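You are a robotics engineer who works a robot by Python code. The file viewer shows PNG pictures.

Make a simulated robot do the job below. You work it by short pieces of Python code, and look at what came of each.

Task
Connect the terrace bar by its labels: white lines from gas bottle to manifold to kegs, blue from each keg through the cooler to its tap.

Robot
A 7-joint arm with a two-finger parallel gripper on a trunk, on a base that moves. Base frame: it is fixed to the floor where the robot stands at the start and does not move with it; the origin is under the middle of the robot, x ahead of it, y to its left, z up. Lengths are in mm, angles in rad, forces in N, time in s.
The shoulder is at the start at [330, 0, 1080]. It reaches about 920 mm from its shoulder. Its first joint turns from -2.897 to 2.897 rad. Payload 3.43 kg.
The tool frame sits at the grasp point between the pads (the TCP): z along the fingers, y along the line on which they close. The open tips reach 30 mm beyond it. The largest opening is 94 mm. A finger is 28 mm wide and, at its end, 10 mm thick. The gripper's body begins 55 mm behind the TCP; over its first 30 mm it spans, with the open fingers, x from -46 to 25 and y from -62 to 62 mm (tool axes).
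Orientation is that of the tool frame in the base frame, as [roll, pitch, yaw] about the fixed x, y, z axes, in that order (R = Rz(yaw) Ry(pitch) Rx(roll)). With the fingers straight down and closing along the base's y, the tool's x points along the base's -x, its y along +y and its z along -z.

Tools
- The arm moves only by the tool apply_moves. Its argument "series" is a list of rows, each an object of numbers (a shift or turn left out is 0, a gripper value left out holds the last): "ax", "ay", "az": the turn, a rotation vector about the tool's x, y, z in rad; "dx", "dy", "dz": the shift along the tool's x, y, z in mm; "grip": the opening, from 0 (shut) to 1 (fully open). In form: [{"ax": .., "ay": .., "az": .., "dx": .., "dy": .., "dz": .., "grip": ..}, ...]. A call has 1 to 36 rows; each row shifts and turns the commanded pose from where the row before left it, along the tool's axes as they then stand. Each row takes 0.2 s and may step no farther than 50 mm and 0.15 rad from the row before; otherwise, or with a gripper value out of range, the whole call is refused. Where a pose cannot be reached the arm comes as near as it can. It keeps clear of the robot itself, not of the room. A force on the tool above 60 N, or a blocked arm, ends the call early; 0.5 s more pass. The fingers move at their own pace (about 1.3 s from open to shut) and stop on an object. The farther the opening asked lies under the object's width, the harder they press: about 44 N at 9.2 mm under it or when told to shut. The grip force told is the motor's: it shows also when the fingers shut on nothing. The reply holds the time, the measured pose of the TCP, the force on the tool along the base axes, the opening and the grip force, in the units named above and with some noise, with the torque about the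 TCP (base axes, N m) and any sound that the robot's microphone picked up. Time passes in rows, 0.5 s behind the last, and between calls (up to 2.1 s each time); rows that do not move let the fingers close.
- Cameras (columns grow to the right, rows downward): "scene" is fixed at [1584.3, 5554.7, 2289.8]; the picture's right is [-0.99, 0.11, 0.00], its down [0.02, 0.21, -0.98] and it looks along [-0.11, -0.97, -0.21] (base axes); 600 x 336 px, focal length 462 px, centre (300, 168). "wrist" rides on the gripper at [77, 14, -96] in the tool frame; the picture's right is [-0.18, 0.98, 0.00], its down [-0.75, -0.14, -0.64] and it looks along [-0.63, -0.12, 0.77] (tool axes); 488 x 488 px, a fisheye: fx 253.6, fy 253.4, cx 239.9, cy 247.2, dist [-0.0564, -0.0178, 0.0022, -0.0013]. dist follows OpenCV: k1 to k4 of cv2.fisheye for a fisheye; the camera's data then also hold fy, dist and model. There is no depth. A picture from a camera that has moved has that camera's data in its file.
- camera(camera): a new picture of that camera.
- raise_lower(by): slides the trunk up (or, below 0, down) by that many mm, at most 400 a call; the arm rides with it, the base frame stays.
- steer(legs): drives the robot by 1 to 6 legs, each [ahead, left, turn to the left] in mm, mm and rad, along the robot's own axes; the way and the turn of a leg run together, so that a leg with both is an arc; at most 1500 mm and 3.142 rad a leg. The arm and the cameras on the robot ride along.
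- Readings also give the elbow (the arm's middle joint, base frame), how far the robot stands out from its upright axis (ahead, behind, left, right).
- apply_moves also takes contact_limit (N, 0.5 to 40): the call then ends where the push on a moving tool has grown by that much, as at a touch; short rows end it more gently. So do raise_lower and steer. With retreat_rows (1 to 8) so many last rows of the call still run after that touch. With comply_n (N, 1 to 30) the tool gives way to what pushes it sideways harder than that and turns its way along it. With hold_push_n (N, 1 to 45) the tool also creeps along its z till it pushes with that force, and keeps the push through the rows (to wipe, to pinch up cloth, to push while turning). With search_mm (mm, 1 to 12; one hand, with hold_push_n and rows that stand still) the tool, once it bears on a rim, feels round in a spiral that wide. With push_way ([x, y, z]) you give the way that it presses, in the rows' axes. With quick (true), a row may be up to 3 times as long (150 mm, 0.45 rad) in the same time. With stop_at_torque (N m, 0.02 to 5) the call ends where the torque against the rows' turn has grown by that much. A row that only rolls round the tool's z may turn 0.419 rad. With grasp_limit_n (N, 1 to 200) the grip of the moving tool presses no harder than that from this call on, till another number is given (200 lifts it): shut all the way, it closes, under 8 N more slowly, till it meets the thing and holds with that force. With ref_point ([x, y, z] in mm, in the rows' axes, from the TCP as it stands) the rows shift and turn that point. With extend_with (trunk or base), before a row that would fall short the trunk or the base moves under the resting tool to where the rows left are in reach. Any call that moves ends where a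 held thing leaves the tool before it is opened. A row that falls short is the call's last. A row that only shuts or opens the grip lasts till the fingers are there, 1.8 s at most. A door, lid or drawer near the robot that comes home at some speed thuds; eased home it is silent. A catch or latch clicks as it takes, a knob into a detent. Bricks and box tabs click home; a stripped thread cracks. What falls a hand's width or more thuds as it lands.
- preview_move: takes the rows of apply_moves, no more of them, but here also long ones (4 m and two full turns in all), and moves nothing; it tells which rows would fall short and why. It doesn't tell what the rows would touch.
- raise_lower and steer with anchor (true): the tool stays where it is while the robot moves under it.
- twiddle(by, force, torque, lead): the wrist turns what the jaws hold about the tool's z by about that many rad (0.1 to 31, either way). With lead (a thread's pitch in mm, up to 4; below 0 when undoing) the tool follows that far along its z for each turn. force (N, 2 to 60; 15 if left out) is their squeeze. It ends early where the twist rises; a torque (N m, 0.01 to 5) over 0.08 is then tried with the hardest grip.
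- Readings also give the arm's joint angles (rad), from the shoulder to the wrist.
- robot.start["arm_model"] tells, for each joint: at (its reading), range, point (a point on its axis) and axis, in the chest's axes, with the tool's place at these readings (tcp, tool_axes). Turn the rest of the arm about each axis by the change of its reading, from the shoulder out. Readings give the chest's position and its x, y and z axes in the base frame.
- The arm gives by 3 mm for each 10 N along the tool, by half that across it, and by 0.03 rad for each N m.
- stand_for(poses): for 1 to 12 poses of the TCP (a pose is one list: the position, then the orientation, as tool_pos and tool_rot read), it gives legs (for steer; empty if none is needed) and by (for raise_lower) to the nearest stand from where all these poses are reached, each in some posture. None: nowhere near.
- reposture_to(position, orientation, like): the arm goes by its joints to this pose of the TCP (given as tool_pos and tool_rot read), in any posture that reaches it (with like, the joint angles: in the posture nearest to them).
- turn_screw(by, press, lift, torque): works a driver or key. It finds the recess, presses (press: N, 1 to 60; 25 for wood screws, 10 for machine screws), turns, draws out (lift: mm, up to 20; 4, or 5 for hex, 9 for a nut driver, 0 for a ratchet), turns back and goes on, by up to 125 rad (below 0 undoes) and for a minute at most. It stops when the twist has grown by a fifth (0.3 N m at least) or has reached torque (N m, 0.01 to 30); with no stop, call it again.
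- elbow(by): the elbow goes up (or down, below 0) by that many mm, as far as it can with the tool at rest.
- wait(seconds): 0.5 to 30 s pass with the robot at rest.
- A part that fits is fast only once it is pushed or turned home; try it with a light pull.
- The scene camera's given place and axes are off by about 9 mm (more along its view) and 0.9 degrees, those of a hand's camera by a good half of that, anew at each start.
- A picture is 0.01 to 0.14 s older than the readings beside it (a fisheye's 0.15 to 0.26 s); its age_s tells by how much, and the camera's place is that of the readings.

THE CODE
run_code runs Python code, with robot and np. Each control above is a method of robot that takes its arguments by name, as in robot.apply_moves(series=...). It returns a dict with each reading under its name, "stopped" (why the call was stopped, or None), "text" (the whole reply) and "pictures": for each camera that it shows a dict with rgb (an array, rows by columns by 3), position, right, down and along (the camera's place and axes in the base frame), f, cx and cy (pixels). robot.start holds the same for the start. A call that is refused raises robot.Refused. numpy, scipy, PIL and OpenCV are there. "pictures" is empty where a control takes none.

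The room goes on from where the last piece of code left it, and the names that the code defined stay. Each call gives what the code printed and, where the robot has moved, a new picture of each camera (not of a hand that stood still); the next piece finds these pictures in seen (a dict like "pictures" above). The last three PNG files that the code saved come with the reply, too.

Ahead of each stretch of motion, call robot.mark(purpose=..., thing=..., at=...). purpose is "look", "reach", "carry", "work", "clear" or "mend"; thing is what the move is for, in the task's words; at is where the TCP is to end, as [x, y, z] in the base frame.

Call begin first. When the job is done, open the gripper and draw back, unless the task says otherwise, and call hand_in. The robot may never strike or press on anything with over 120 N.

Request:
begin()

```text
The code runs in /workdir/runs/start0.
clock: 0.0
tool_pos: [577.0, -312.6, 1054.8]
tool_rot: [-3.141, 0.001, 3.14]
ft_force: [0.2, -0.3, 0.9]
torque: [-0.01, 0.03, -0.03]
finger_gap: 94.0
gripper_force: 0.1
joint angles: [1.881, 1.733, -1.091, 2.222, 2.002, -1.838, 0.438]
elbow: [249.4, -353.7, 1156.6]
trunk travel left (down, up): [-275.0, 335.0]
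robot x, y, heading: [-1.9, -1.9, -0.005]
stands out: [623.0, 450.0, 290.0, 433.0]
chest position: [330.1, 0.4, 1079.6]
chest axes: [[1.0, 0.0, -0.0001], [0.0, 1.0, 0.0001], [0.0001, -0.0001, 1.0]]
at 0 s; pictures: scene, wrist
```

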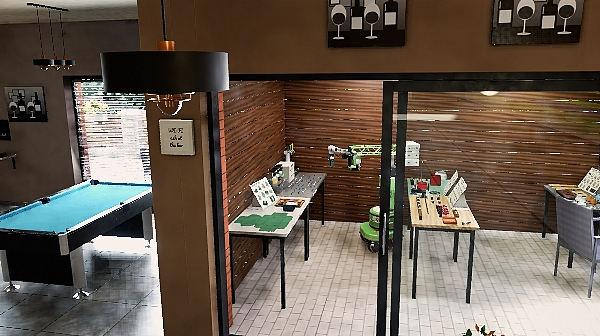

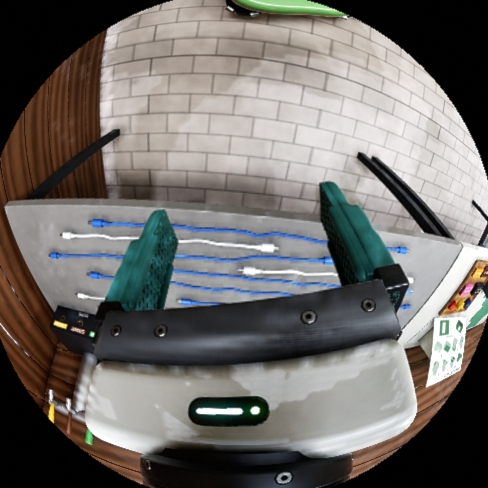

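```python
import numpy as np, cv2
from PIL import Image
s=robot.start
print({k:(v if k not in('pictures',) else None) for k,v in s.items()})
for n,p in s['pictures'].items():
    print(n,{k:v for k,v in p.items() if k!='rgb'}, p['rgb'].shape)
im=Image.fromarray(s['pictures']['scene']['rgb']).crop((220,120,460,280)).resize((1440,960),Image.LANCZOS); im.save('a.png')
Image.fromarray(s['pictures']['wrist']['rgb']).resize((1464,1464),Image.LANCZOS).save('b.png')
```

```text
{'stopped': None, 'text': 'clock: 0.0\ntool_pos: [577.0, -312.6, 1054.8]\ntool_rot: [-3.141, 0.001, 3.14]\nft_force: [0.2, -0.3, 0.9]\ntorque: [-0.01, 0.03, -0.03]\nfinger_gap: 94.0\ngripper_force: 0.1\njoint angles: [1.881, 1.733, -1.091, 2.222, 2.002, -1.838, 0.438]\nelbow: [249.4, -353.7, 1156.6]\ntrunk travel left (down, up): [-275.0, 335.0]\nrobot x, y, heading: [-1.9, -1.9, -0.005]\nstands out: [623.0, 450.0, 290.0, 433.0]\nchest position: [330.1, 0.4, 1079.6]\nchest axes: [[1.0, 0.0, -0.0001], [0.0, 1.0, 0.0001], [0.0001, -0.0001, 1.0]]', 'clock': 0.0, 'tool_pos': [577.0, -312.6, 1054.8], 'tool_rot': [-3.141, 0.001, 3.14], 'ft_force': [0.2, -0.3, 0.9], 'torque': [-0.01, 0.03, -0.03], 'finger_gap': 94.0, 'gripper_force': 0.1, 'joint angles': [1.881, 1.733, -1.091, 2.222, 2.002, -1.838, 0.438], 'elbow': [249.4, -353.7, 1156.6], 'trunk travel left (down, up)': [-275.0, 335.0], 'robot x, y, heading': [-1.9, -1.9, -0.005], 'stands out': [623.0, 450.0, 290.0, 433.0], 'chest position': [330.1, 0.4, 1079.6], 'chest axes': [[1.0, 0.0, -0.0001], [0.0, 1.0, 0.0001], [0.0001, -0.0001, 1.0]], 'pictures': None, 'arm_model': {'at': [1.88199, 1.73241, -1.09118, 2.22163, 2.00259, -1.83853, 0.43878], 'range': [[-2.86234, 2.86234], [-1.15192, 2.16421], [-2.56563, 2.56563], [0.03491, 2.56563], [-2.86234, 2.86234], [-2.00713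, 2.00713], [-3.00197, 3.00197]], 'point': [[-0.1, 0.1, 100.3], [-0.1, 0.1, 0.3], [-33.8, -104.5, 18.2], [-79.7, -356.0, 77.0], [22.9, -345.5, 120.1], [245.6, -312.5, 179.4], [245.7, -312.5, 109.4]], 'axis': [[0.0001, -0.0001, -1.0], [-0.952, 0.3063, -0.0001], [-0.3023, -0.9395, 0.1609], [-0.3956, 0.2772, 0.8756], [0.8731, 0.4093, 0.2649], [0.4243, -0.9055, 0.0004], [0.0005, -0.0003, -1.0]], 'slides': [False, False, False, False, False, False, False], 'tcp': [245.7, -312.5, -25.6], 'tool_axes': [[-1.0, 0.0005, -0.0005], [0.0005, 1.0, -0.0003], [0.0005, -0.0003, -1.0]]}}
scene {'position': array([1584.3, 5554.7, 2289.8]), 'right': array([-0.9941,  0.1084,  0.    ]), 'down': array([ 0.0227,  0.2084, -0.9778]), 'along': array([-0.106 , -0.972 , -0.2097]), 'f': 461.6, 'cx': 300.0, 'cy': 168.0, 'age_s': 0.037} (336, 600, 3)
wrist {'position': array([ 498.9, -299.1, 1149.8]), 'right': array([0.1854, 0.9826, 0.0012]), 'down': array([ 0.7529, -0.1429,  0.6425]), 'along': array([ 0.6315, -0.1182, -0.7663]), 'f': 253.6, 'cx': 239.9, 'cy': 247.2, 'fy': 253.4, 'dist': array([-0.0564, -0.0178,  0.0022, -0.0013]), 'model': 'fisheye', 'age_s': 0.22} (488, 488, 3)
at 0 s; pictures: a.png, b.png
```

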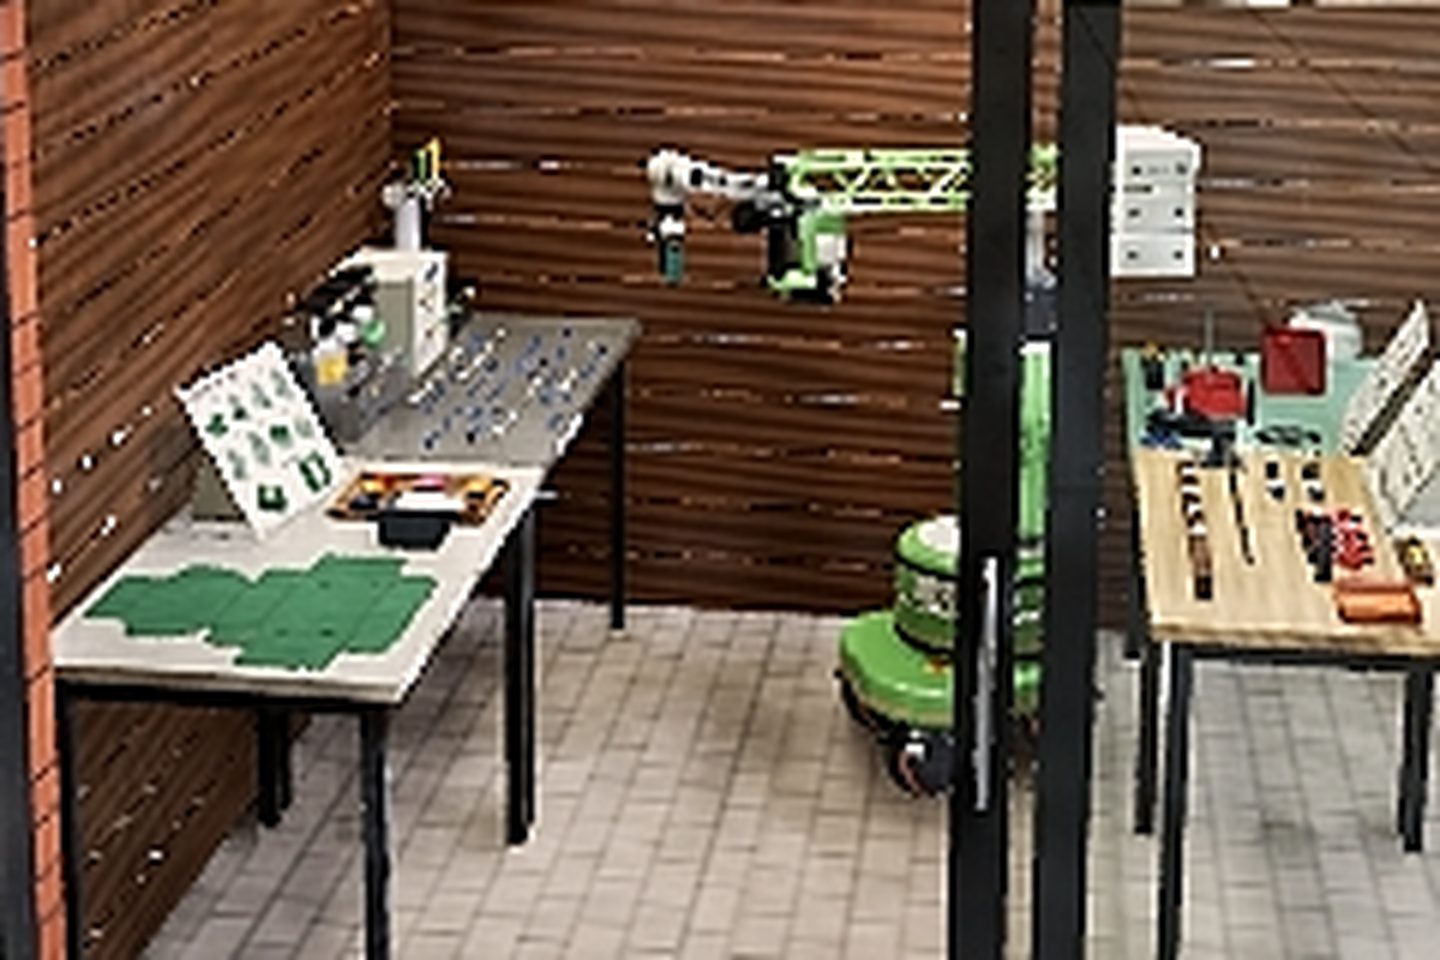

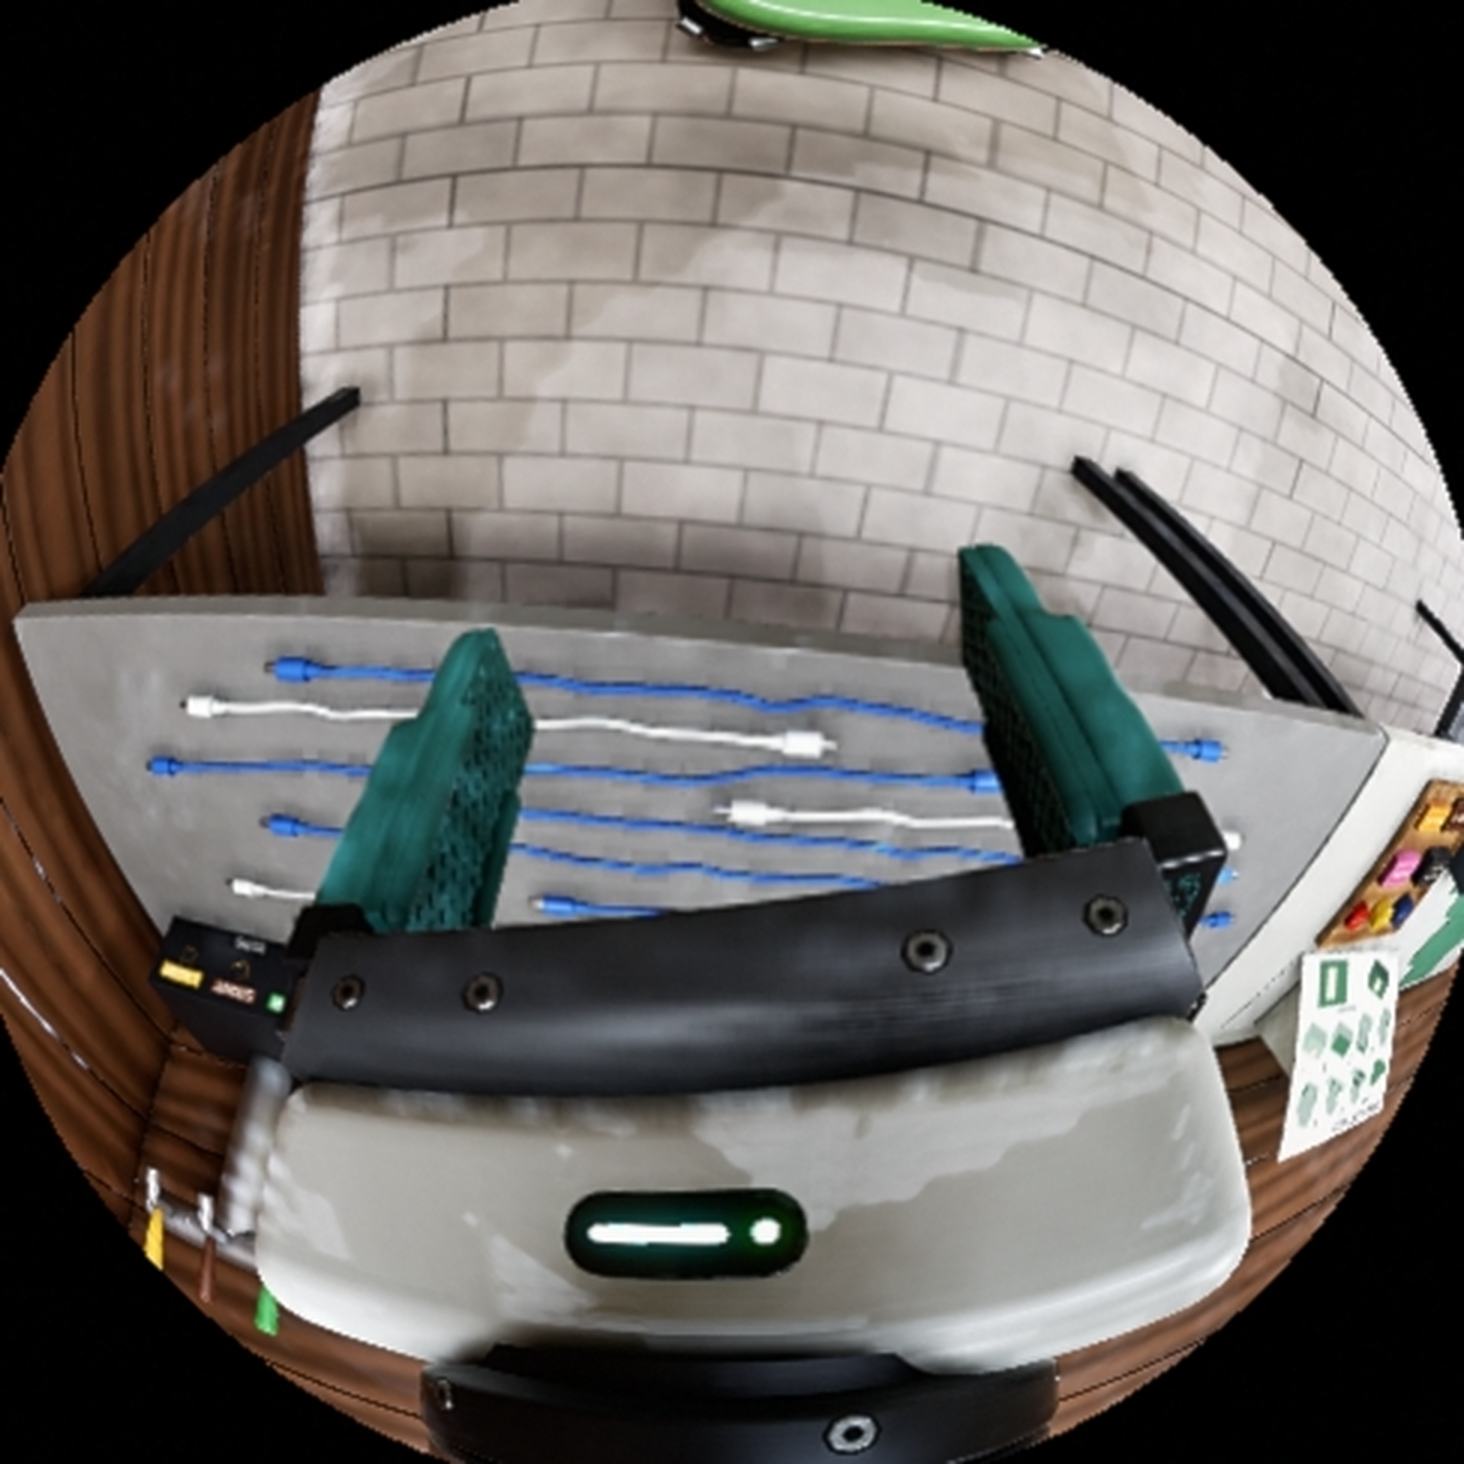

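```python
from scipy.spatial.transform import Rotation as Rot
import pickle, os
def ray(p,u,v):
    if p.get('model')=='fisheye':
        x=(u-p['cx'])/p['f']; y=(v-p['cy'])/p['fy']; rd=np.hypot(x,y); th=rd; k=p['dist']
        for _ in range(20):
            f=th*(1+k[0]*th**2+k[1]*th**4+k[2]*th**6+k[3]*th**8)-rd
            d=1+3*k[0]*th**2+5*k[1]*th**4+7*k[2]*th**6+9*k[3]*th**8
            th-=f/d
        s=np.sin(th)/max(rd,1e-9); d=x*s*p['right']+y*s*p['down']+np.cos(th)*p['along']
    else:
        d=(u-p['cx'])/p['f']*p['right']+(v-p['cy'])/p['f']*p['down']+p['along']
    return d/np.linalg.norm(d)
def proj(p,X):
    X=np.asarray(X,float)-p['position']
    x=X@p['right']; y=X@p['down']; z=X@p['along']
    if p.get('model')=='fisheye':
        r=np.hypot(x,y); th=np.arctan2(r,z); k=p['dist']
        td=th*(1+k[0]*th**2+k[1]*th**4+k[2]*th**6+k[3]*th**8); s=td/np.maximum(r,1e-9)
        s=np.where(th>1.45,1e3,s)
        return np.stack([p['cx']+p['f']*x*s,p['cy']+p['fy']*y*s],-1)
    return np.stack([p['cx']+p['f']*x/z,p['cy']+p['f']*y/z],-1)
def hit(p,u,v,val,ax=2):
    d=ray(p,u,v); return p['position']+d*(val-p['position'][ax])/d[ax]
def tri(obs):
    A=np.zeros((3,3));b=np.zeros(3)
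    for p,u,v in obs:
        d=ray(p,u,v);M=np.eye(3)-np.outer(d,d);A+=M;b+=M@p['position']
    X=np.linalg.solve(A,b)
    return X,[np.round(proj(p,X)-[u,v],1) for p,u,v in obs]
S0=s['pictures']['scene'];W0=s['pictures']['wrist']
np.set_printoptions(precision=2,suppress=True,linewidth=160)
sc=lambda x,y:(220+x/6-.5,120+y/6-.5)
wc=lambda x,y:(x/3-.5,y/3-.5)
print('far-right corner',tri([(S0,*sc(640,320)),(W0,*wc(14,622))]))
print('left corner',tri([(S0,*sc(547,465)),(W0,*wc(1385,738))]))
print('leg',hit(S0,*sc(617,628),0),hit(W0,*wc(355,398),0))
print('leg',hit(S0,*sc(520,843),0),hit(W0,*wc(1125,478),0),hit(W0,*wc(1085,465),0))
print('yellow tap',tri([(S0,*sc(432,142)),(W0,*wc(155,1265))]))
for z in (740,760,780,800): print(z,hit(W0,*wc(14,622),z),hit(W0,*wc(1385,738),z),hit(W0,*wc(700,645),z))
```

```text
far-right corner (array([ 525.62, -814.66,  845.71]), [array([-0.9, -0.6]), array([ 0.8, -7.1])])
left corner (array([886.56, 249.84, 792.73]), [array([-0.8, -0.5]), array([ 0.5, -4.1])])
leg [  529.99 -1003.75     0.  ] [ 603.64 -931.82    0.  ]
leg [934.82 296.78   0.  ] [980.75 333.61   0.  ] [952.78 248.85   0.  ]
yellow tap (array([1002.65, -962.44, 1225.01]), [array([-0.4,  1.8]), array([-2.4,  4.7])])
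740 [  552.8  -1019.83   740.  ] [962.25 338.19 740.  ] [ 753.74 -360.44  740.  ]
760 [ 550.17 -984.65  760.  ] [939.63 307.09 760.  ] [ 741.31 -357.45  760.  ]
780 [ 547.54 -949.48  780.  ] [917.02 275.99 780.  ] [ 728.87 -354.45  780.  ]
800 [ 544.91 -914.3   800.  ] [894.41 244.89 800.  ] [ 716.43 -351.46  800.  ]
at 0 s; pictures: none, as the robot has not moved
```

```python
from scipy.spatial.transform import Slerp
ST={'r':s}; PICS={}
def Rm(rpy): return Rot.from_euler('xyz',rpy).as_matrix()
def rpy(R): return Rot.from_matrix(R).as_euler('xyz')
def cur():
    r=ST['r']; return np.array(r['tool_pos'],float),Rm(r['tool_rot'])
def note(r,show=True):
    ST['r']=r
    if show: print('t',r['clock'],'pos',r['tool_pos'],'rot',r['tool_rot'],'F',r['ft_force'],'T',r['torque'],'gap',r['finger_gap'],r['gripper_force'],'stop:',r['stopped'],'q',r['joint angles'])
    extra=[l for l in r['text'].split('\n') if l.split(':')[0] not in ('clock','tool_pos','tool_rot','ft_force','torque','finger_gap','gripper_force','joint angles','elbow','trunk travel left (down, up)','robot x, y, heading','stands out','chest position','chest axes')]
    if extra: print('  >>',extra)
    return r
def rows_from(poses,p0,R0,grips=None):
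    rows=[];p,R=p0,R0
    for i,(q,Q) in enumerate(poses):
        d=R.T@(q-p);a=Rot.from_matrix(R.T@Q).as_rotvec()
        row=dict(dx=float(d[0]),dy=float(d[1]),dz=float(d[2]),ax=float(a[0]),ay=float(a[1]),az=float(a[2]))
        if grips is not None and grips[i] is not None: row['grip']=float(grips[i])
        rows.append(row);p,R=q,Q
    return rows
def line(p0,R0,p1,R1,step=40,astep=0.12):
    a=Rot.from_matrix(R0.T@R1).as_rotvec()
    n=int(max(1,np.ceil(max(np.linalg.norm(p1-p0)/step,np.linalg.norm(a)/astep))))
    return [(p0+(p1-p0)*t,R0@Rot.from_rotvec(a*t).as_matrix()) for t in np.arange(1,n+1)/n]
def snap(name,n=1):
    ps=[robot.camera(camera='wrist') for _ in range(n)]
    p=dict(ps[-1]['pictures']['wrist'])
    p['rgb']=np.mean([q['pictures']['wrist']['rgb'] for q in ps],0).round().astype(np.uint8)
    for k in('position','right','down','along'): p[k]=np.mean([q['pictures']['wrist'][k] for q in ps],0)
    p['rd']=[{k:v for k,v in q.items() if k!='pictures'} for q in ps]
    PICS[name]=p; return p
def big(p,fn='a.png',box=None,k=3):
    im=Image.fromarray(p['rgb'])
    if box: im=im.crop(box)
    im.resize((im.width*k,im.height*k),Image.LANCZOS).save(fn)
r=robot.camera(camera='wrist'); print(r.keys()); print(r['text'])
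p0,R0=cur()
R1=R0@Rot.from_rotvec([0,-0.7,0]).as_matrix()
p1=p0+np.array([130,-40,60.])
rows=rows_from(line(p0,R0,p1,R1),p0,R0)
print(robot.preview_move(series=rows)['text'])
```

```text
dict_keys(['stopped', 'text', 'taken', 'pictures'])
taken
every row is in reach
at 0 s; pictures: scene, wrist
```

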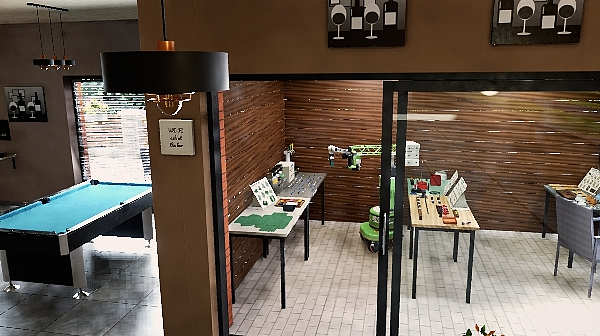

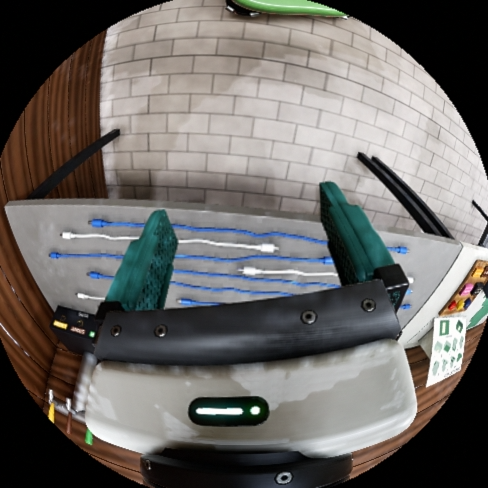

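```python
def snap(name,n=1):
    ps=[robot.camera(camera='wrist')['pictures']['wrist'] for _ in range(n)]
    p=dict(ps[-1])
    p['rgb']=np.mean([q['rgb'] for q in ps],0).round().astype(np.uint8)
    for k in('position','right','down','along'): p[k]=np.mean([q[k] for q in ps],0)
    p['tool']=cur(); p['gap']=ST['r']['finger_gap']
    PICS[name]=p; return p
snap('start',4)
R1=Rot.from_rotvec([0,0,-0.15]).as_matrix()@R0@Rot.from_rotvec([0,-0.9,0]).as_matrix()
p1=np.array([800,-365,1110.])
rows=rows_from(line(p0,R0,p1,R1),p0,R0)
print(robot.preview_move(series=rows)['text'])
robot.mark(purpose='look',thing='the labels of the terrace bar',at=list(p1))
r=note(robot.apply_moves(series=rows)); print(r['pictures'].keys())
p=snap('v1',4); big(p)
```

```text
every row is in reach
t 2.1 pos [800.7, -364.6, 1106.3] rot [-3.136, 0.897, 2.996] F [0.0, 0.0, -0.1] T [0.0, -0.03, 0.02] gap 94.0 0.0 stop: None q [1.634, 1.496, -1.143, 2.049, 1.234, -1.215, 0.56]
  >> ["joints allow a turn about the tool's z of: [2.793, -3.665]"]
dict_keys([])
at 2 s; pictures: scene, wrist, a.png
```

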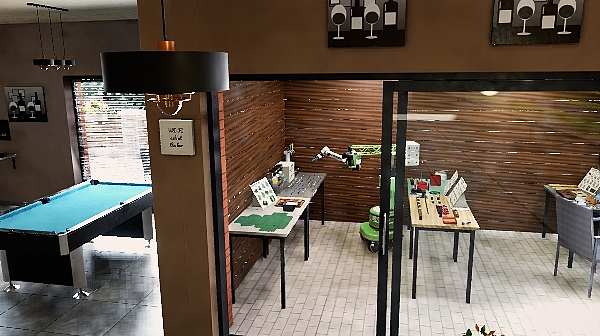

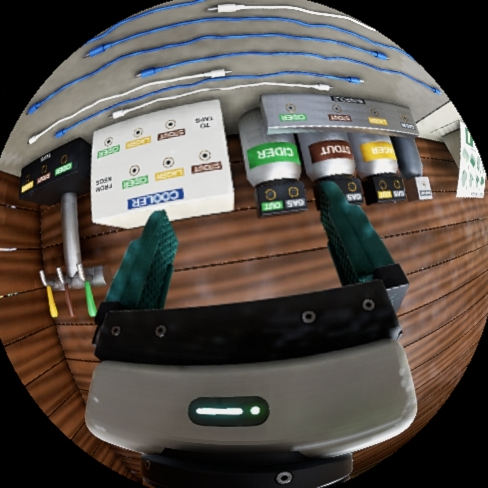

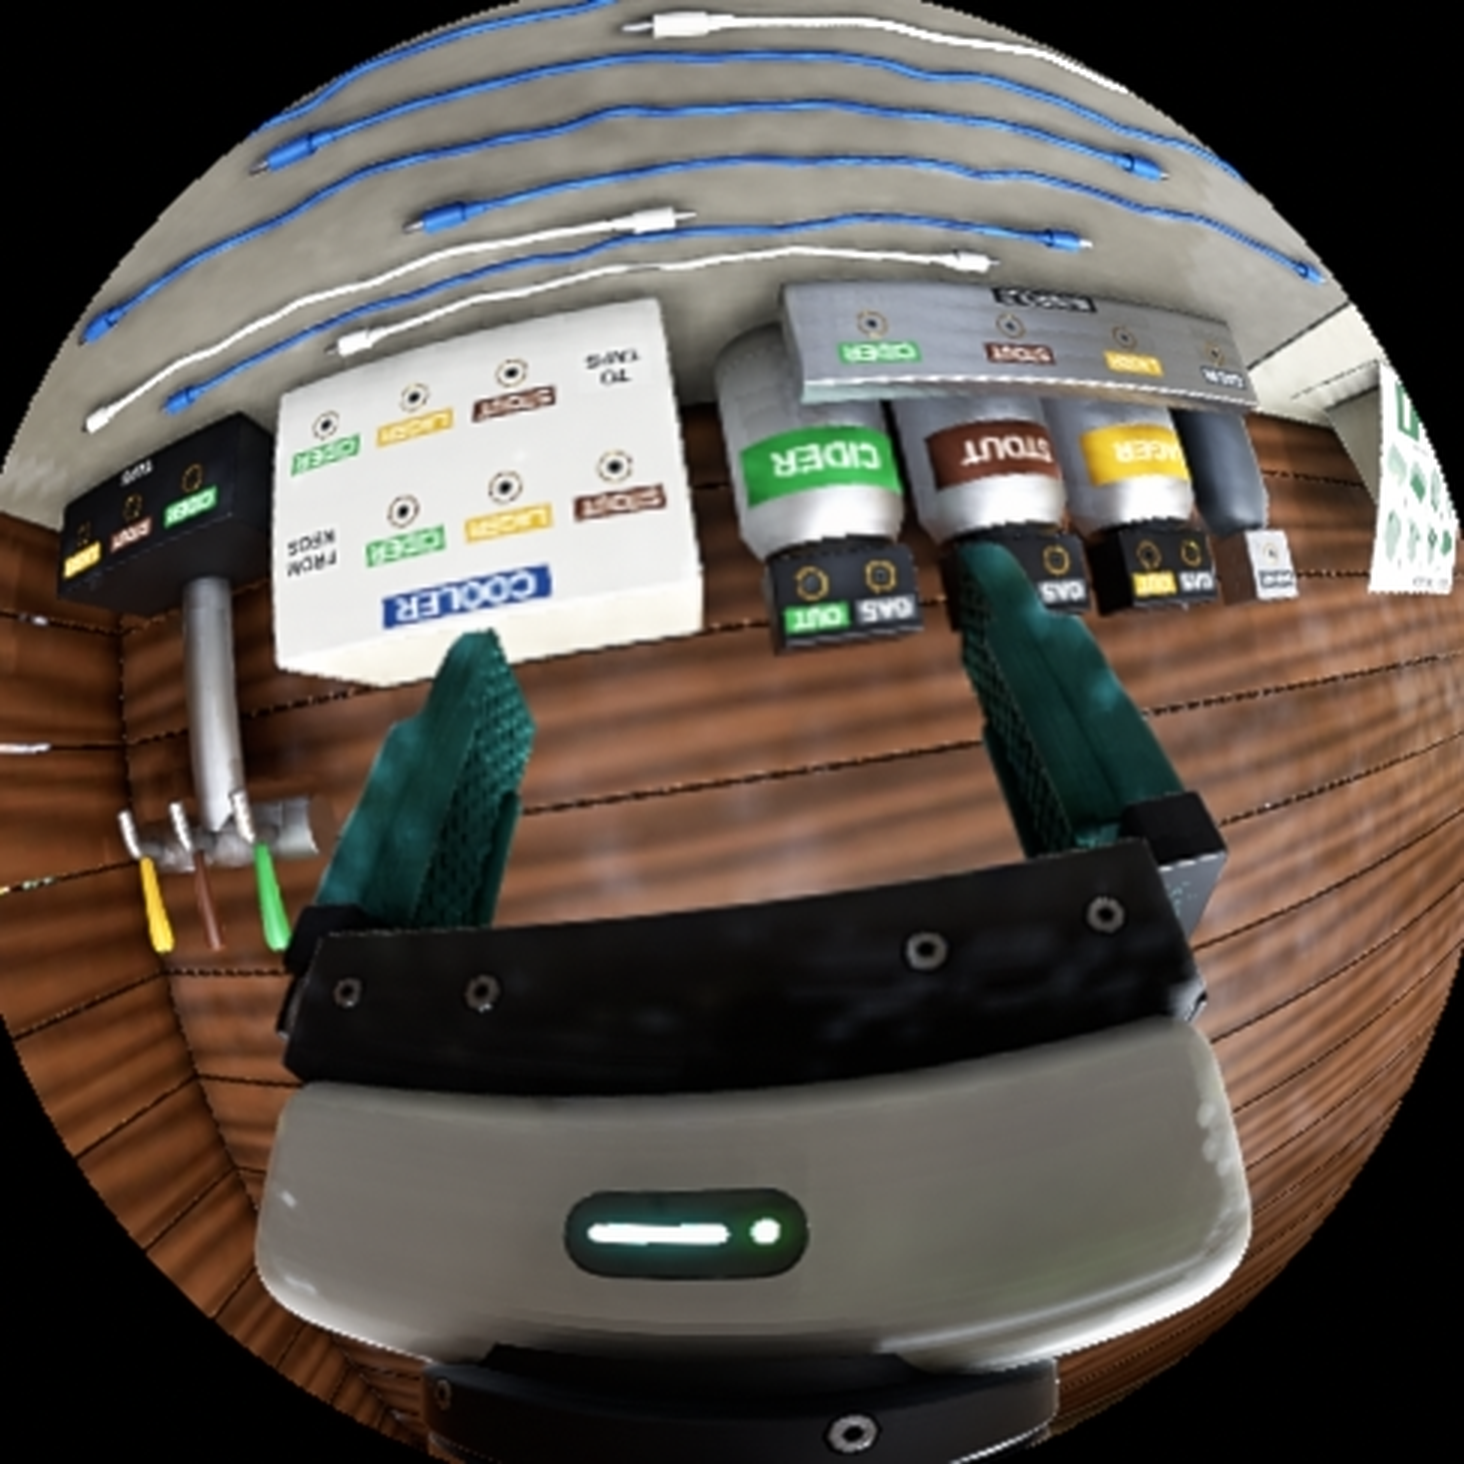

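```python
A=PICS['start'];B=PICS['v1']
print(B['position'],B['along'])
prs={'w2 R':((748,812),(680,24)),'b3 R':((287,826),(293,152)),'b5 R':((556,906),(443,217)),'w3 R':((244,887),(98,419)),'tapcider':((275,1002),(185,505)),'yellow':((155,1268),(163,948)),'green':((266,1330),(279,946))}
for k,(a,b) in prs.items(): print(k,tri([(A,*wc(*a)),(B,*wc(*b))]))
def warp(p,O,U,V,w,h,mmpp):
    uu,vv=np.meshgrid(np.arange(w)*mmpp,np.arange(h)*mmpp)
    X=np.asarray(O)+uu[...,None]*np.asarray(U)+vv[...,None]*np.asarray(V)
    m=proj(p,X).astype(np.float32)
    return cv2.remap(p['rgb'],m[...,0],m[...,1],cv2.INTER_CUBIC)
```

```text
[ 680.2 -331.5 1107.6] [ 0.96 -0.27  0.02]
w2 R (array([ 916.43, -359.7 ,  731.02]), [array([-1.5,  0.1]), array([ 2.2, -0.4])])
b3 R (array([ 706.87, -470.3 ,  965.19]), [array([41.6, 21.9]), array([-68.4,  17.2])])
b5 R (array([1003.84, -552.67,  738.6 ]), [array([-2.2,  1.5]), array([ 2.5, -2.6])])
w3 R (array([ 909.2 , -858.78,  780.17]), [array([-1.6,  3.3]), array([ 0.7, -4.5])])
tapcider (array([1073.47, -929.83,  810.63]), [array([-0.7,  2.3]), array([ 0., -3.])])
yellow (array([ 998.84, -935.77, 1211.52]), [array([1.4, 3.1]), array([-2.5, -3.2])])
green (array([1044.54, -805.84, 1213.96]), [array([1.7, 2.6]), array([-2.7, -2.7])])
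at 2 s; pictures: none, as the robot has not moved
```

```python
TH=-np.radians(16.8); TO=np.array([760,-360,0.])
def Rz(a): return Rot.from_rotvec([0,0,a]).as_matrix()
def Ry(a): return Rot.from_rotvec([0,a,0]).as_matrix()
def Rx(a): return Rot.from_rotvec([a,0,0]).as_matrix()
RT=Rz(TH)
def T2B(x): return TO+np.asarray(x,float)@RT.T
def B2T(x): return (np.asarray(x,float)-TO)@RT
def plan(p,z=733,x1=650,x0=-50,y1=800,y0=-800,mmpp=1.0,grid=100):
    w=int((y1-y0)/mmpp);h=int((x1-x0)/mmpp)
    im=warp(p,T2B([x1,y1,z]),-RT[:,1],-RT[:,0],w,h,mmpp).copy()
    for y in np.arange(np.ceil(y0/grid)*grid,y1+1,grid):
        u=int(round((y1-y)/mmpp)); cv2.line(im,(u,0),(u,8),(255,0,0),1); cv2.putText(im,str(int(y)),(u-15,22),0,0.45,(255,0,0),1)
        for x in np.arange(np.ceil(x0/grid)*grid,x1+1,grid):
            v=int(round((x1-x)/mmpp)); cv2.circle(im,(u,v),1,(255,0,0),-1)
    for x in np.arange(np.ceil(x0/grid)*grid,x1+1,grid):
        v=int(round((x1-x)/mmpp)); cv2.putText(im,str(int(x)),(2,v+4),0,0.45,(255,0,0),1)
    return im
Image.fromarray(np.vstack([plan(B),plan(A)])).save('a.png')
def front(p,x,y1=700,y0=-700,z1=1100,z0=700,mmpp=1.0,grid=50):
    w=int((y1-y0)/mmpp);h=int((z1-z0)/mmpp)
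    im=warp(p,T2B([x,y1,z1]),-RT[:,1],[0,0,-1],w,h,mmpp).copy()
    for y in np.arange(np.ceil(y0/grid)*grid,y1+1,grid):
        u=int(round((y1-y)/mmpp)); cv2.line(im,(u,0),(u,8),(255,0,0),1); cv2.putText(im,str(int(y)),(u-15,22),0,0.4,(255,0,0),1)
    for z in np.arange(np.ceil(z0/grid)*grid,z1+1,grid):
        v=int(round((z1-z)/mmpp)); cv2.line(im,(0,v),(8,v),(255,0,0),1); cv2.putText(im,str(int(z)),(10,v+4),0,0.4,(255,0,0),1)
    return im
Image.fromarray(front(B,480,y1=800,y0=-800,mmpp=0.9,z0=650)).save('b.png')
```

```text
at 2 s; pictures: a.png, b.png
```

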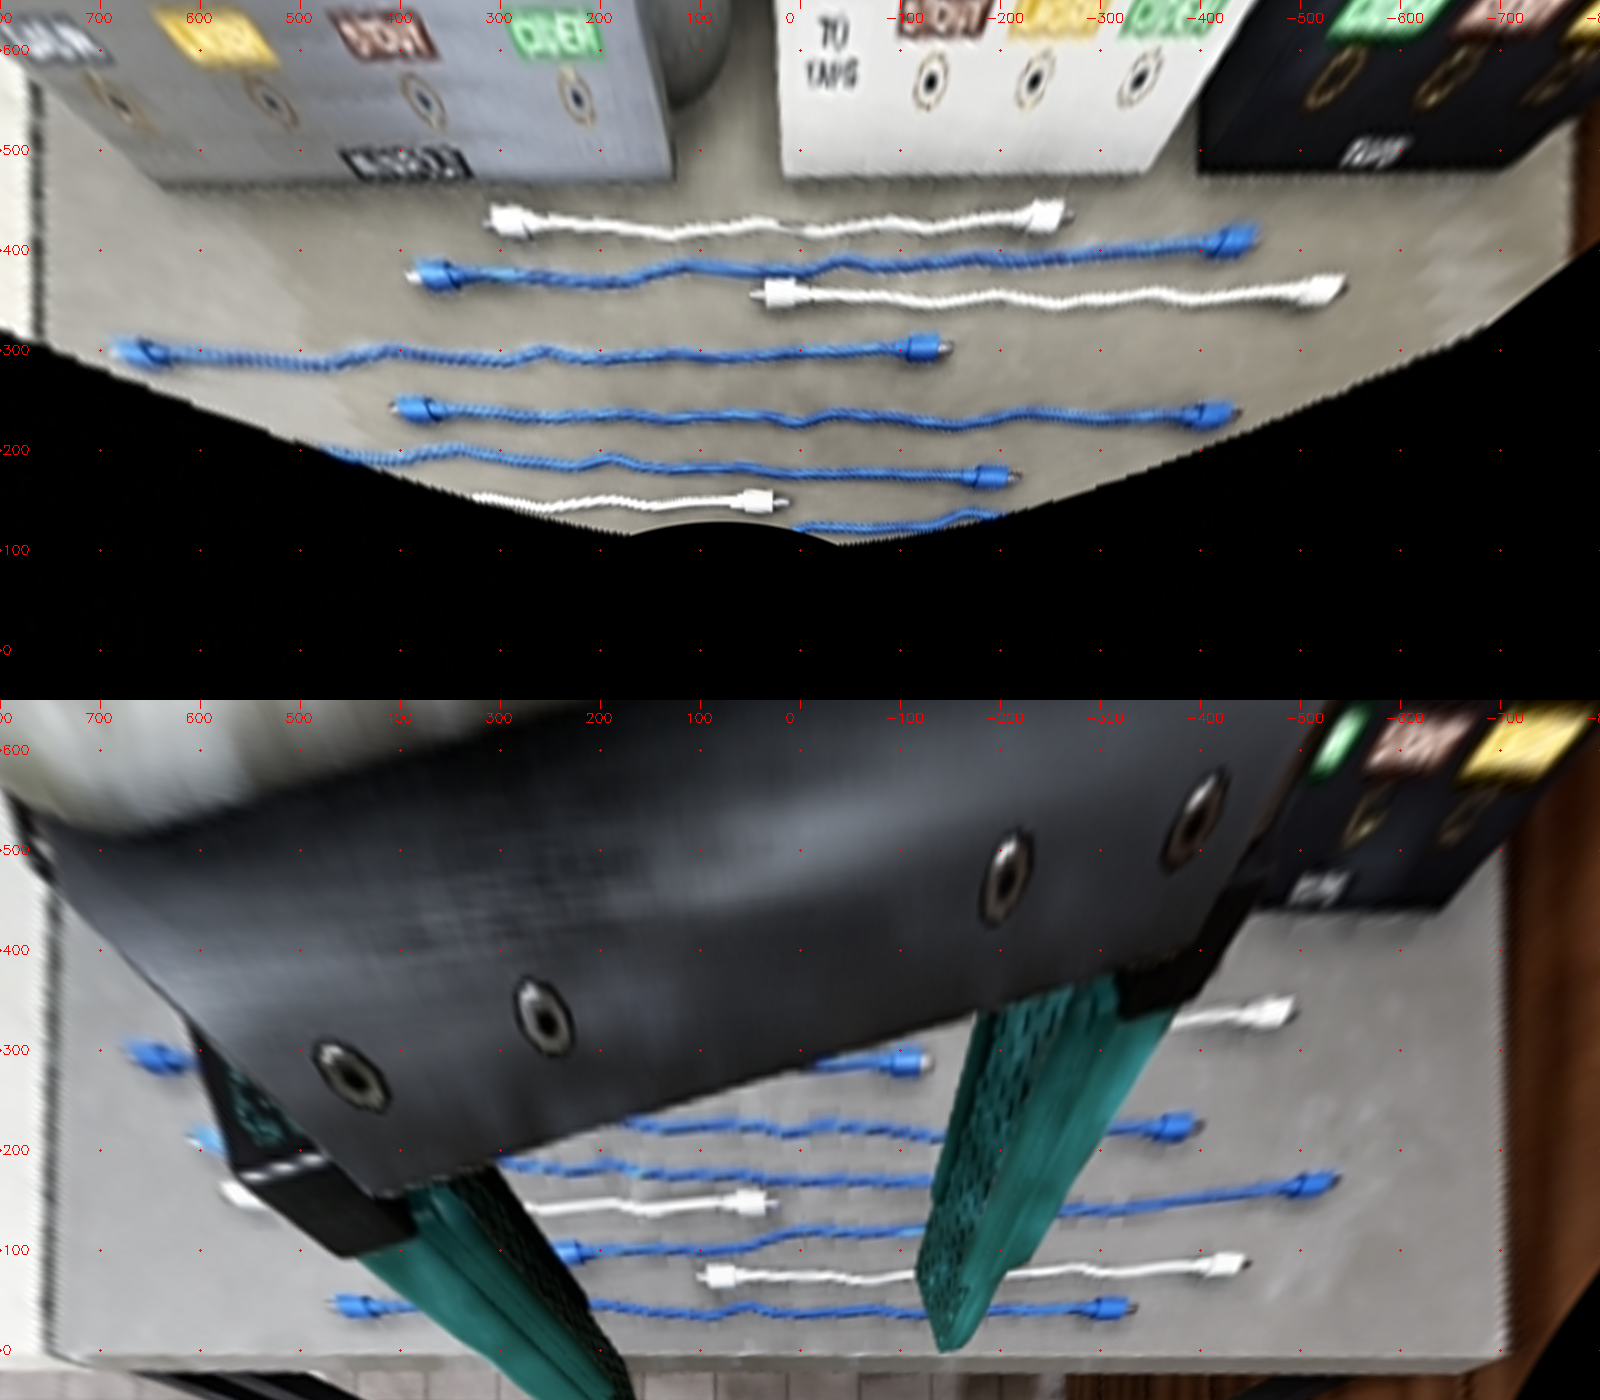

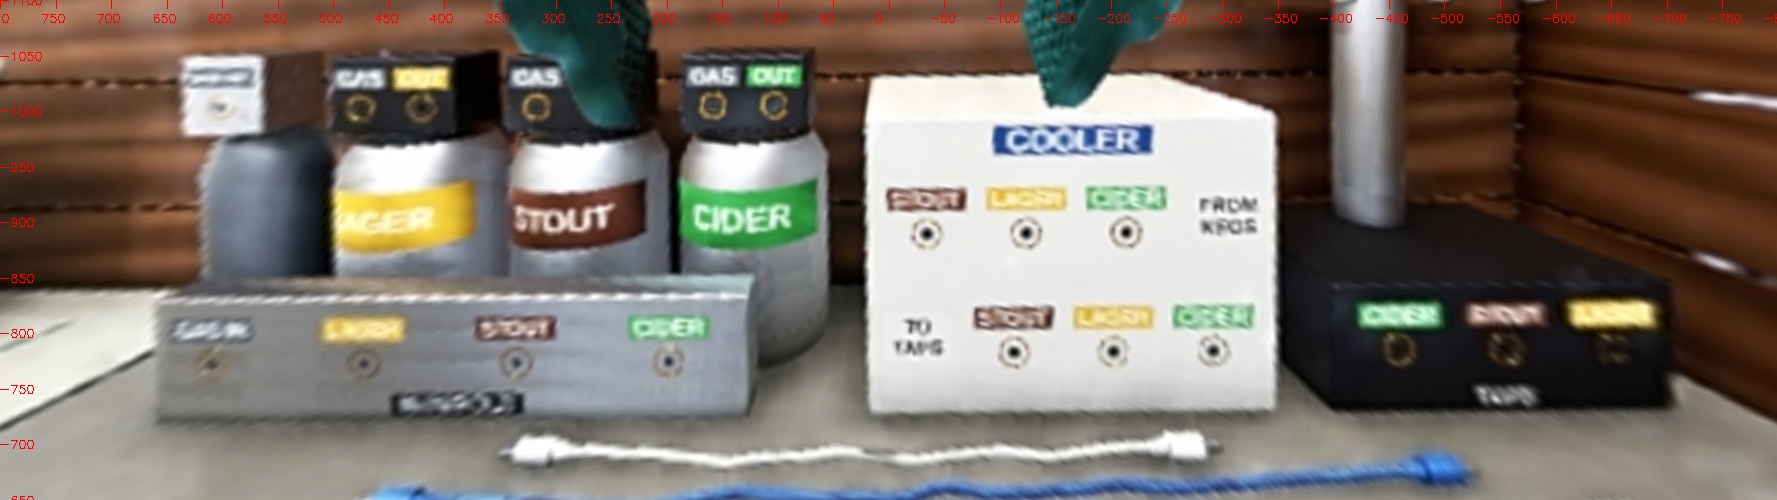

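```python
UP=np.array([0,0,1.]); PHI=np.radians(25)
def grasp_R(yaw,phi=None,roll=0.):
    "base-frame tool axes for a level plug pointing along base yaw"
    phi=PHI if phi is None else phi
    d=np.array([np.cos(yaw),np.sin(yaw),0])
    z=-UP*np.cos(phi)+d*np.sin(phi); x=-(d*np.cos(phi)+UP*np.sin(phi)); y=np.cross(z,x)
    return Rot.from_rotvec(d*roll).as_matrix()@np.column_stack([x,y,z])
CMD={'p':p1.copy(),'R':R1.copy()}
p0,R0=cur()
p2=np.array([720,-130,980.]); R2=grasp_R(np.radians(75))
rows=rows_from(line(p0,R0,p2,R2),p0,R0,None)
for i,rw in enumerate(rows): rw['grip']=float(1-(1-0.45)*(i+1)/len(rows))
print(len(rows),robot.preview_move(series=rows)['text'])
def leg_to(xy,head):
    r=ST['r']; ax=np.array(r['chest axes']); h=np.arctan2(ax[0][1],ax[0][0])
    b=np.array(r['chest position'][:2])-330*np.array([np.cos(h),np.sin(h)])
    d=Rz(-h)[:2,:2]@(np.asarray(xy)[:2]-b); t=head-h
    if abs(t)<1e-4: return [float(d[0]),float(d[1]),0.]
    M=np.array([[np.sin(t),-(1-np.cos(t))],[1-np.cos(t),np.sin(t)]])/t
    v=np.linalg.solve(M,d); return [float(v[0]),float(v[1]),float(t)]
print(leg_to(T2B([-390,330,0]),TH), ST['r']['chest position'],ST['r']['elbow'])
robot.mark(purpose='reach',thing='white line, rear row, left plug',at=list(T2B([330,200,980])))
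r=note(robot.apply_moves(series=rows)); print(r['elbow'],r['chest position'],r['stands out'])
p=snap('v2',4); big(p)
```

```text
13 every row is in reach
[468.4020435025208, 138.78970895522866, -0.29311531433538074] [330.1, -0.0, 1081.8] [339.4, -371.0, 1072.0]
t 5.2 pos [720.6, -131.6, 983.5] rot [3.141, 0.442, -1.833] F [-1.0, 0.0, 0.9] T [0.01, -0.01, 0.01] gap 41.9 0.0 stop: None q [1.461, 1.489, -1.201, 2.231, 1.953, -1.527, -0.492]
  >> ["joints allow a turn about the tool's z of: [3.316, -2.618]"]
[406.0, -366.5, 1065.4] [329.6, 0.6, 1084.1] [766.0, 450.0, 290.0, 441.0]
at 5 s; pictures: scene, wrist, a.png
```

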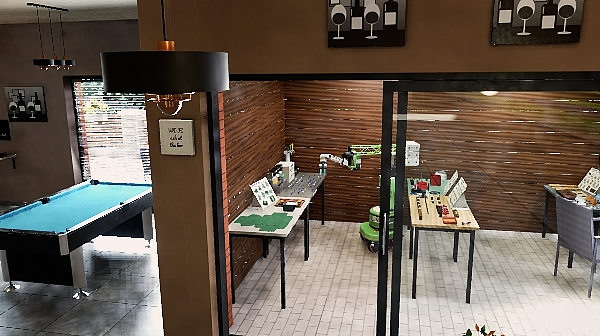

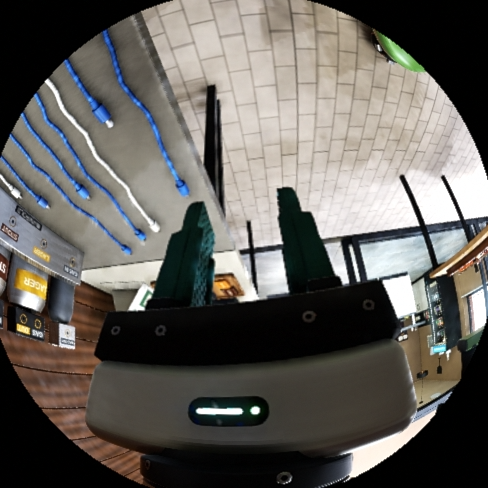

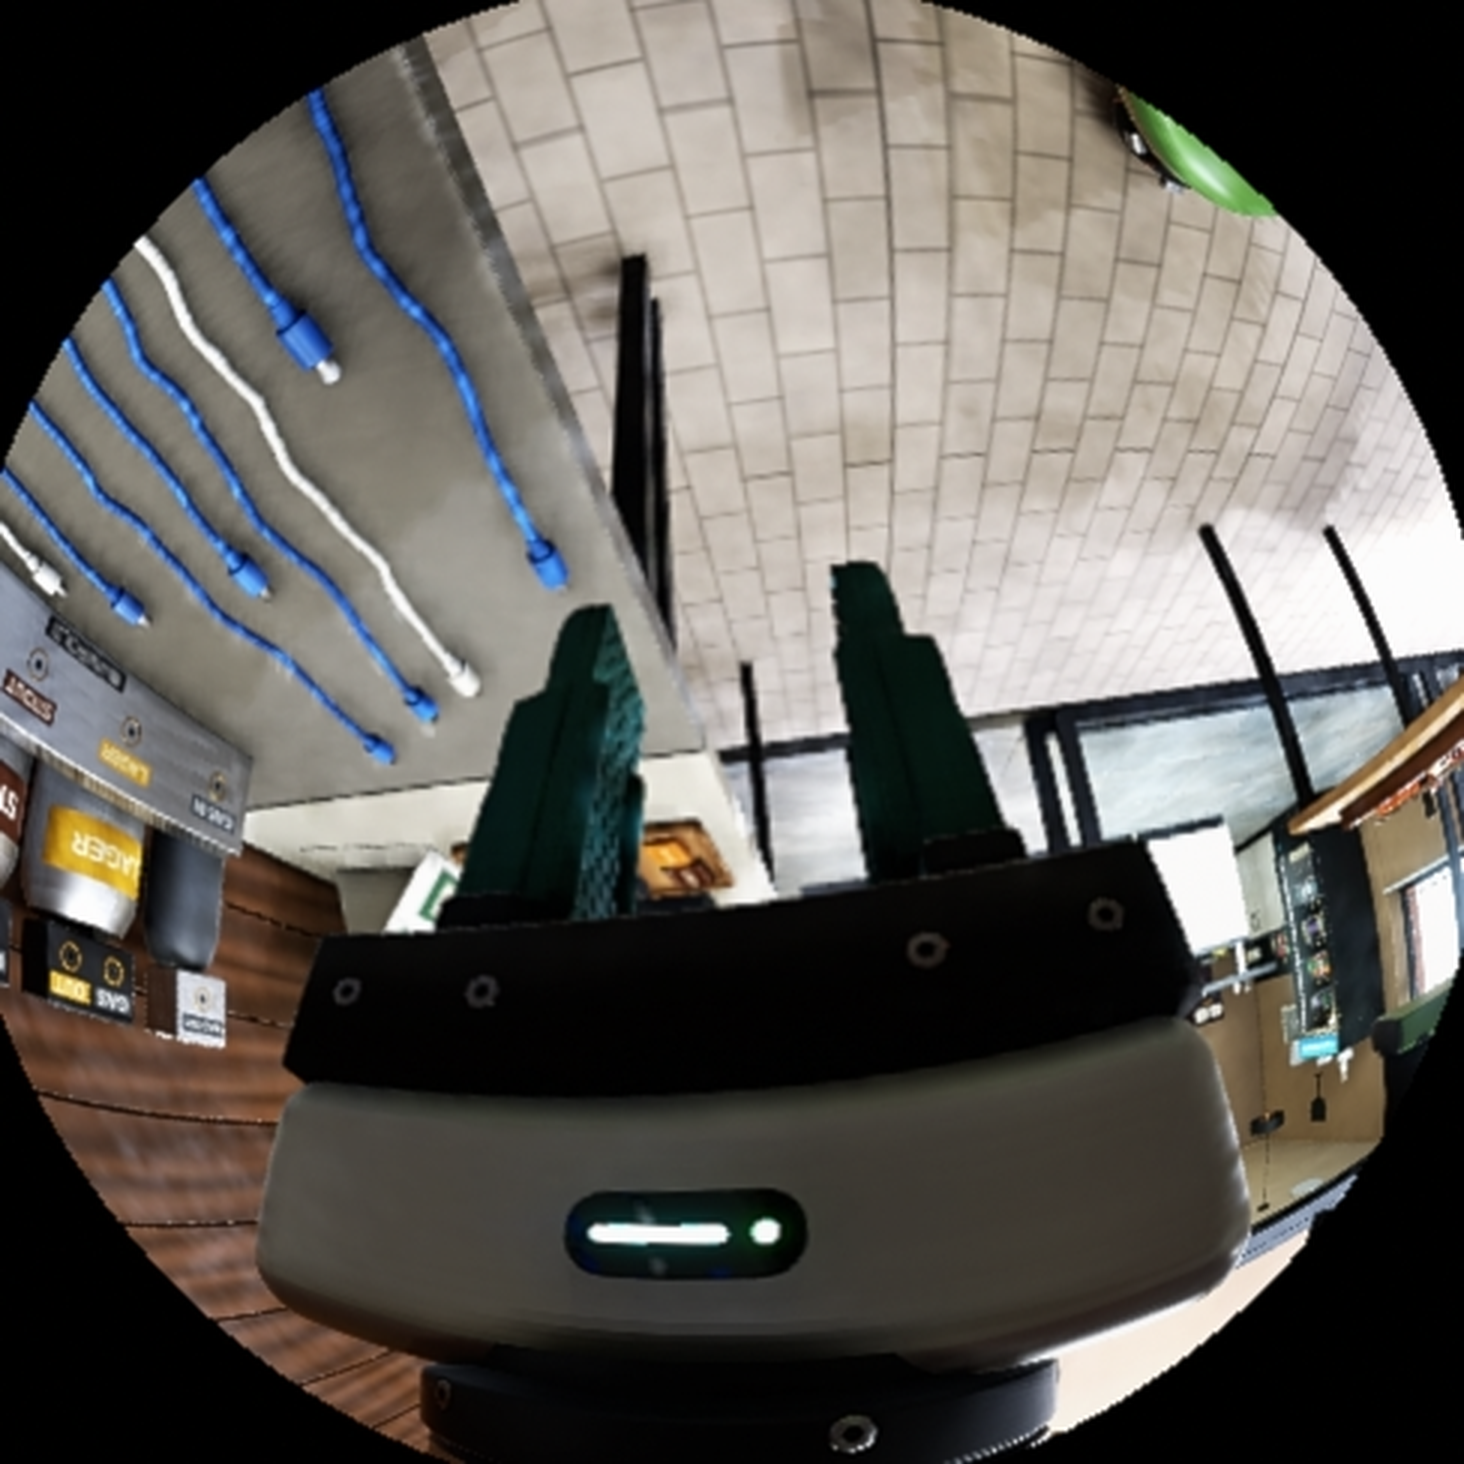

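```python
def apply_rows(p,R,rows):
    for rw in rows:
        p=p+R@np.array([rw.get('dx',0),rw.get('dy',0),rw.get('dz',0)]); R=R@Rot.from_rotvec([rw.get('ax',0),rw.get('ay',0),rw.get('az',0)]).as_matrix()
    return p,R
CMD['p'],CMD['R']=apply_rows(CMD['p'],CMD['R'],rows); print(CMD['p'],rpy(CMD['R']).round(4).tolist())
C=PICS['v2']
prs={'mGAS':((1215,352),(219,785)),'mLAG':((1124,337),(131,731)),'mSTO':((1009,325),(38,663)),'bottle':((1270,552),(203,998)),'lagGAS':((1190,553),(114,971)),'lagOUT':((1147,553),(70,956)),'10L':((970,262),(46,577)),'9L':((1063,240),(127,606)),'6L':((1139,166),(249,577)),'7L':((1306,271),(378,749))}
for k,(a,b) in prs.items():
    X,e=tri([(B,*wc(*a)),(C,*wc(*b))]); print(k,B2T(X),e)
print(B2T(tri([(A,*wc(1385,738)),(C,*wc(702,750))])[0]))
print(B2T(tri([(A,*wc(1208,750)),(C,*wc(546,565))])[0]))
```

```text
[ 720.23 -129.98  983.88] [-3.1376, 0.4397, -1.8325]
mGAS [623.48 767.38 684.41] [array([0.3, 0.3]), array([-0.1, -0.4])]
mLAG [588.13 562.44 707.94] [array([0.1, 0.1]), array([-0. , -0.1])]
mSTO [559.83 381.38 725.17] [array([0.1, 0. ]), array([-0. , -0.1])]
bottle [728.44 866.88 958.69] [array([0.8, 0.7]), array([-0.7, -1. ])]
lagGAS [709.07 668.52 962.38] [array([0.7, 0.6]), array([-0.5, -0.9])]
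lagOUT [679.3  568.5  966.67] [array([0.8, 0.7]), array([-0.5, -1. ])]
10L [498.94 326.87 680.8 ] [array([-0.3, -0.4]), array([-0. ,  0.5])]
9L [442.8  415.49 675.55] [array([-0.3, -0.3]), array([0. , 0.5])]
6L [309.16 458.23 654.07] [array([0.2, 0.2]), array([-0. , -0.2])]
7L [428.97 882.3  603.94] [array([0.9, 0.7]), array([-0.5, -1. ])]
[-48.05 614.   799.57]
[-14.3  359.1  809.91]
at 5 s; pictures: none, as the robot has not moved
```

```python
from scipy.optimize import least_squares
def cam_axes(p): return np.column_stack([p['right'],p['down'],p['along']])
def orth(M):
    U,_,Vt=np.linalg.svd(M); return U@Vt
for n in('start','v1','v2'):
    p=PICS[n]; tp,tR=p['tool']; print(n,tR.T@(p['position']-tp),(tR.T@cam_axes(p)).T.round(4).tolist())
ps=[robot.camera(camera='wrist')['pictures']['wrist'] for _ in range(6)]
for q in ps: print(q['position'],q['along'].tolist(),q['right'].tolist(),q['age_s'])
big(A,'a.png',(0,180,244,340),6); big(A,'b.png',(244,180,488,340),6); big(C,'c.png',(0,90,244,360),6)
```

```text
start [ 78.03  13.32 -95.09] [[-0.1838, 0.9829, -0.0016], [-0.7538, -0.1421, -0.6417], [-0.6309, -0.1167, 0.767]]
v1 [ 76.37  14.72 -97.82] [[-0.1839, 0.983, -0.0001], [-0.7536, -0.1411, -0.642], [-0.6311, -0.118, 0.7667]]
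v2 [ 76.21  15.48 -96.02] [[-0.1851, 0.9827, 0.0005], [-0.755, -0.1419, -0.6402], [-0.6291, -0.1189, 0.7683]]
[ 677.2 -233.8 1037.7] [0.347, 0.8359, -0.4254] [-0.9058, 0.4163, 0.0792] 0.244
[ 677.2 -233.8 1037.7] [0.347, 0.8359, -0.4254] [-0.9058, 0.4163, 0.0792] 0.244
[ 677.2 -233.8 1037.7] [0.347, 0.8359, -0.4254] [-0.9058, 0.4163, 0.0792] 0.244
[ 677.2 -233.8 1037.7] [0.347, 0.8359, -0.4254] [-0.9058, 0.4163, 0.0792] 0.244
[ 677.2 -233.8 1037.7] [0.347, 0.8359, -0.4254] [-0.9058, 0.4163, 0.0792] 0.244
[ 677.2 -233.8 1037.7] [0.347, 0.8359, -0.4254] [-0.9058, 0.4163, 0.0792] 0.244
at 5 s; pictures: a.png, b.png, c.png
```

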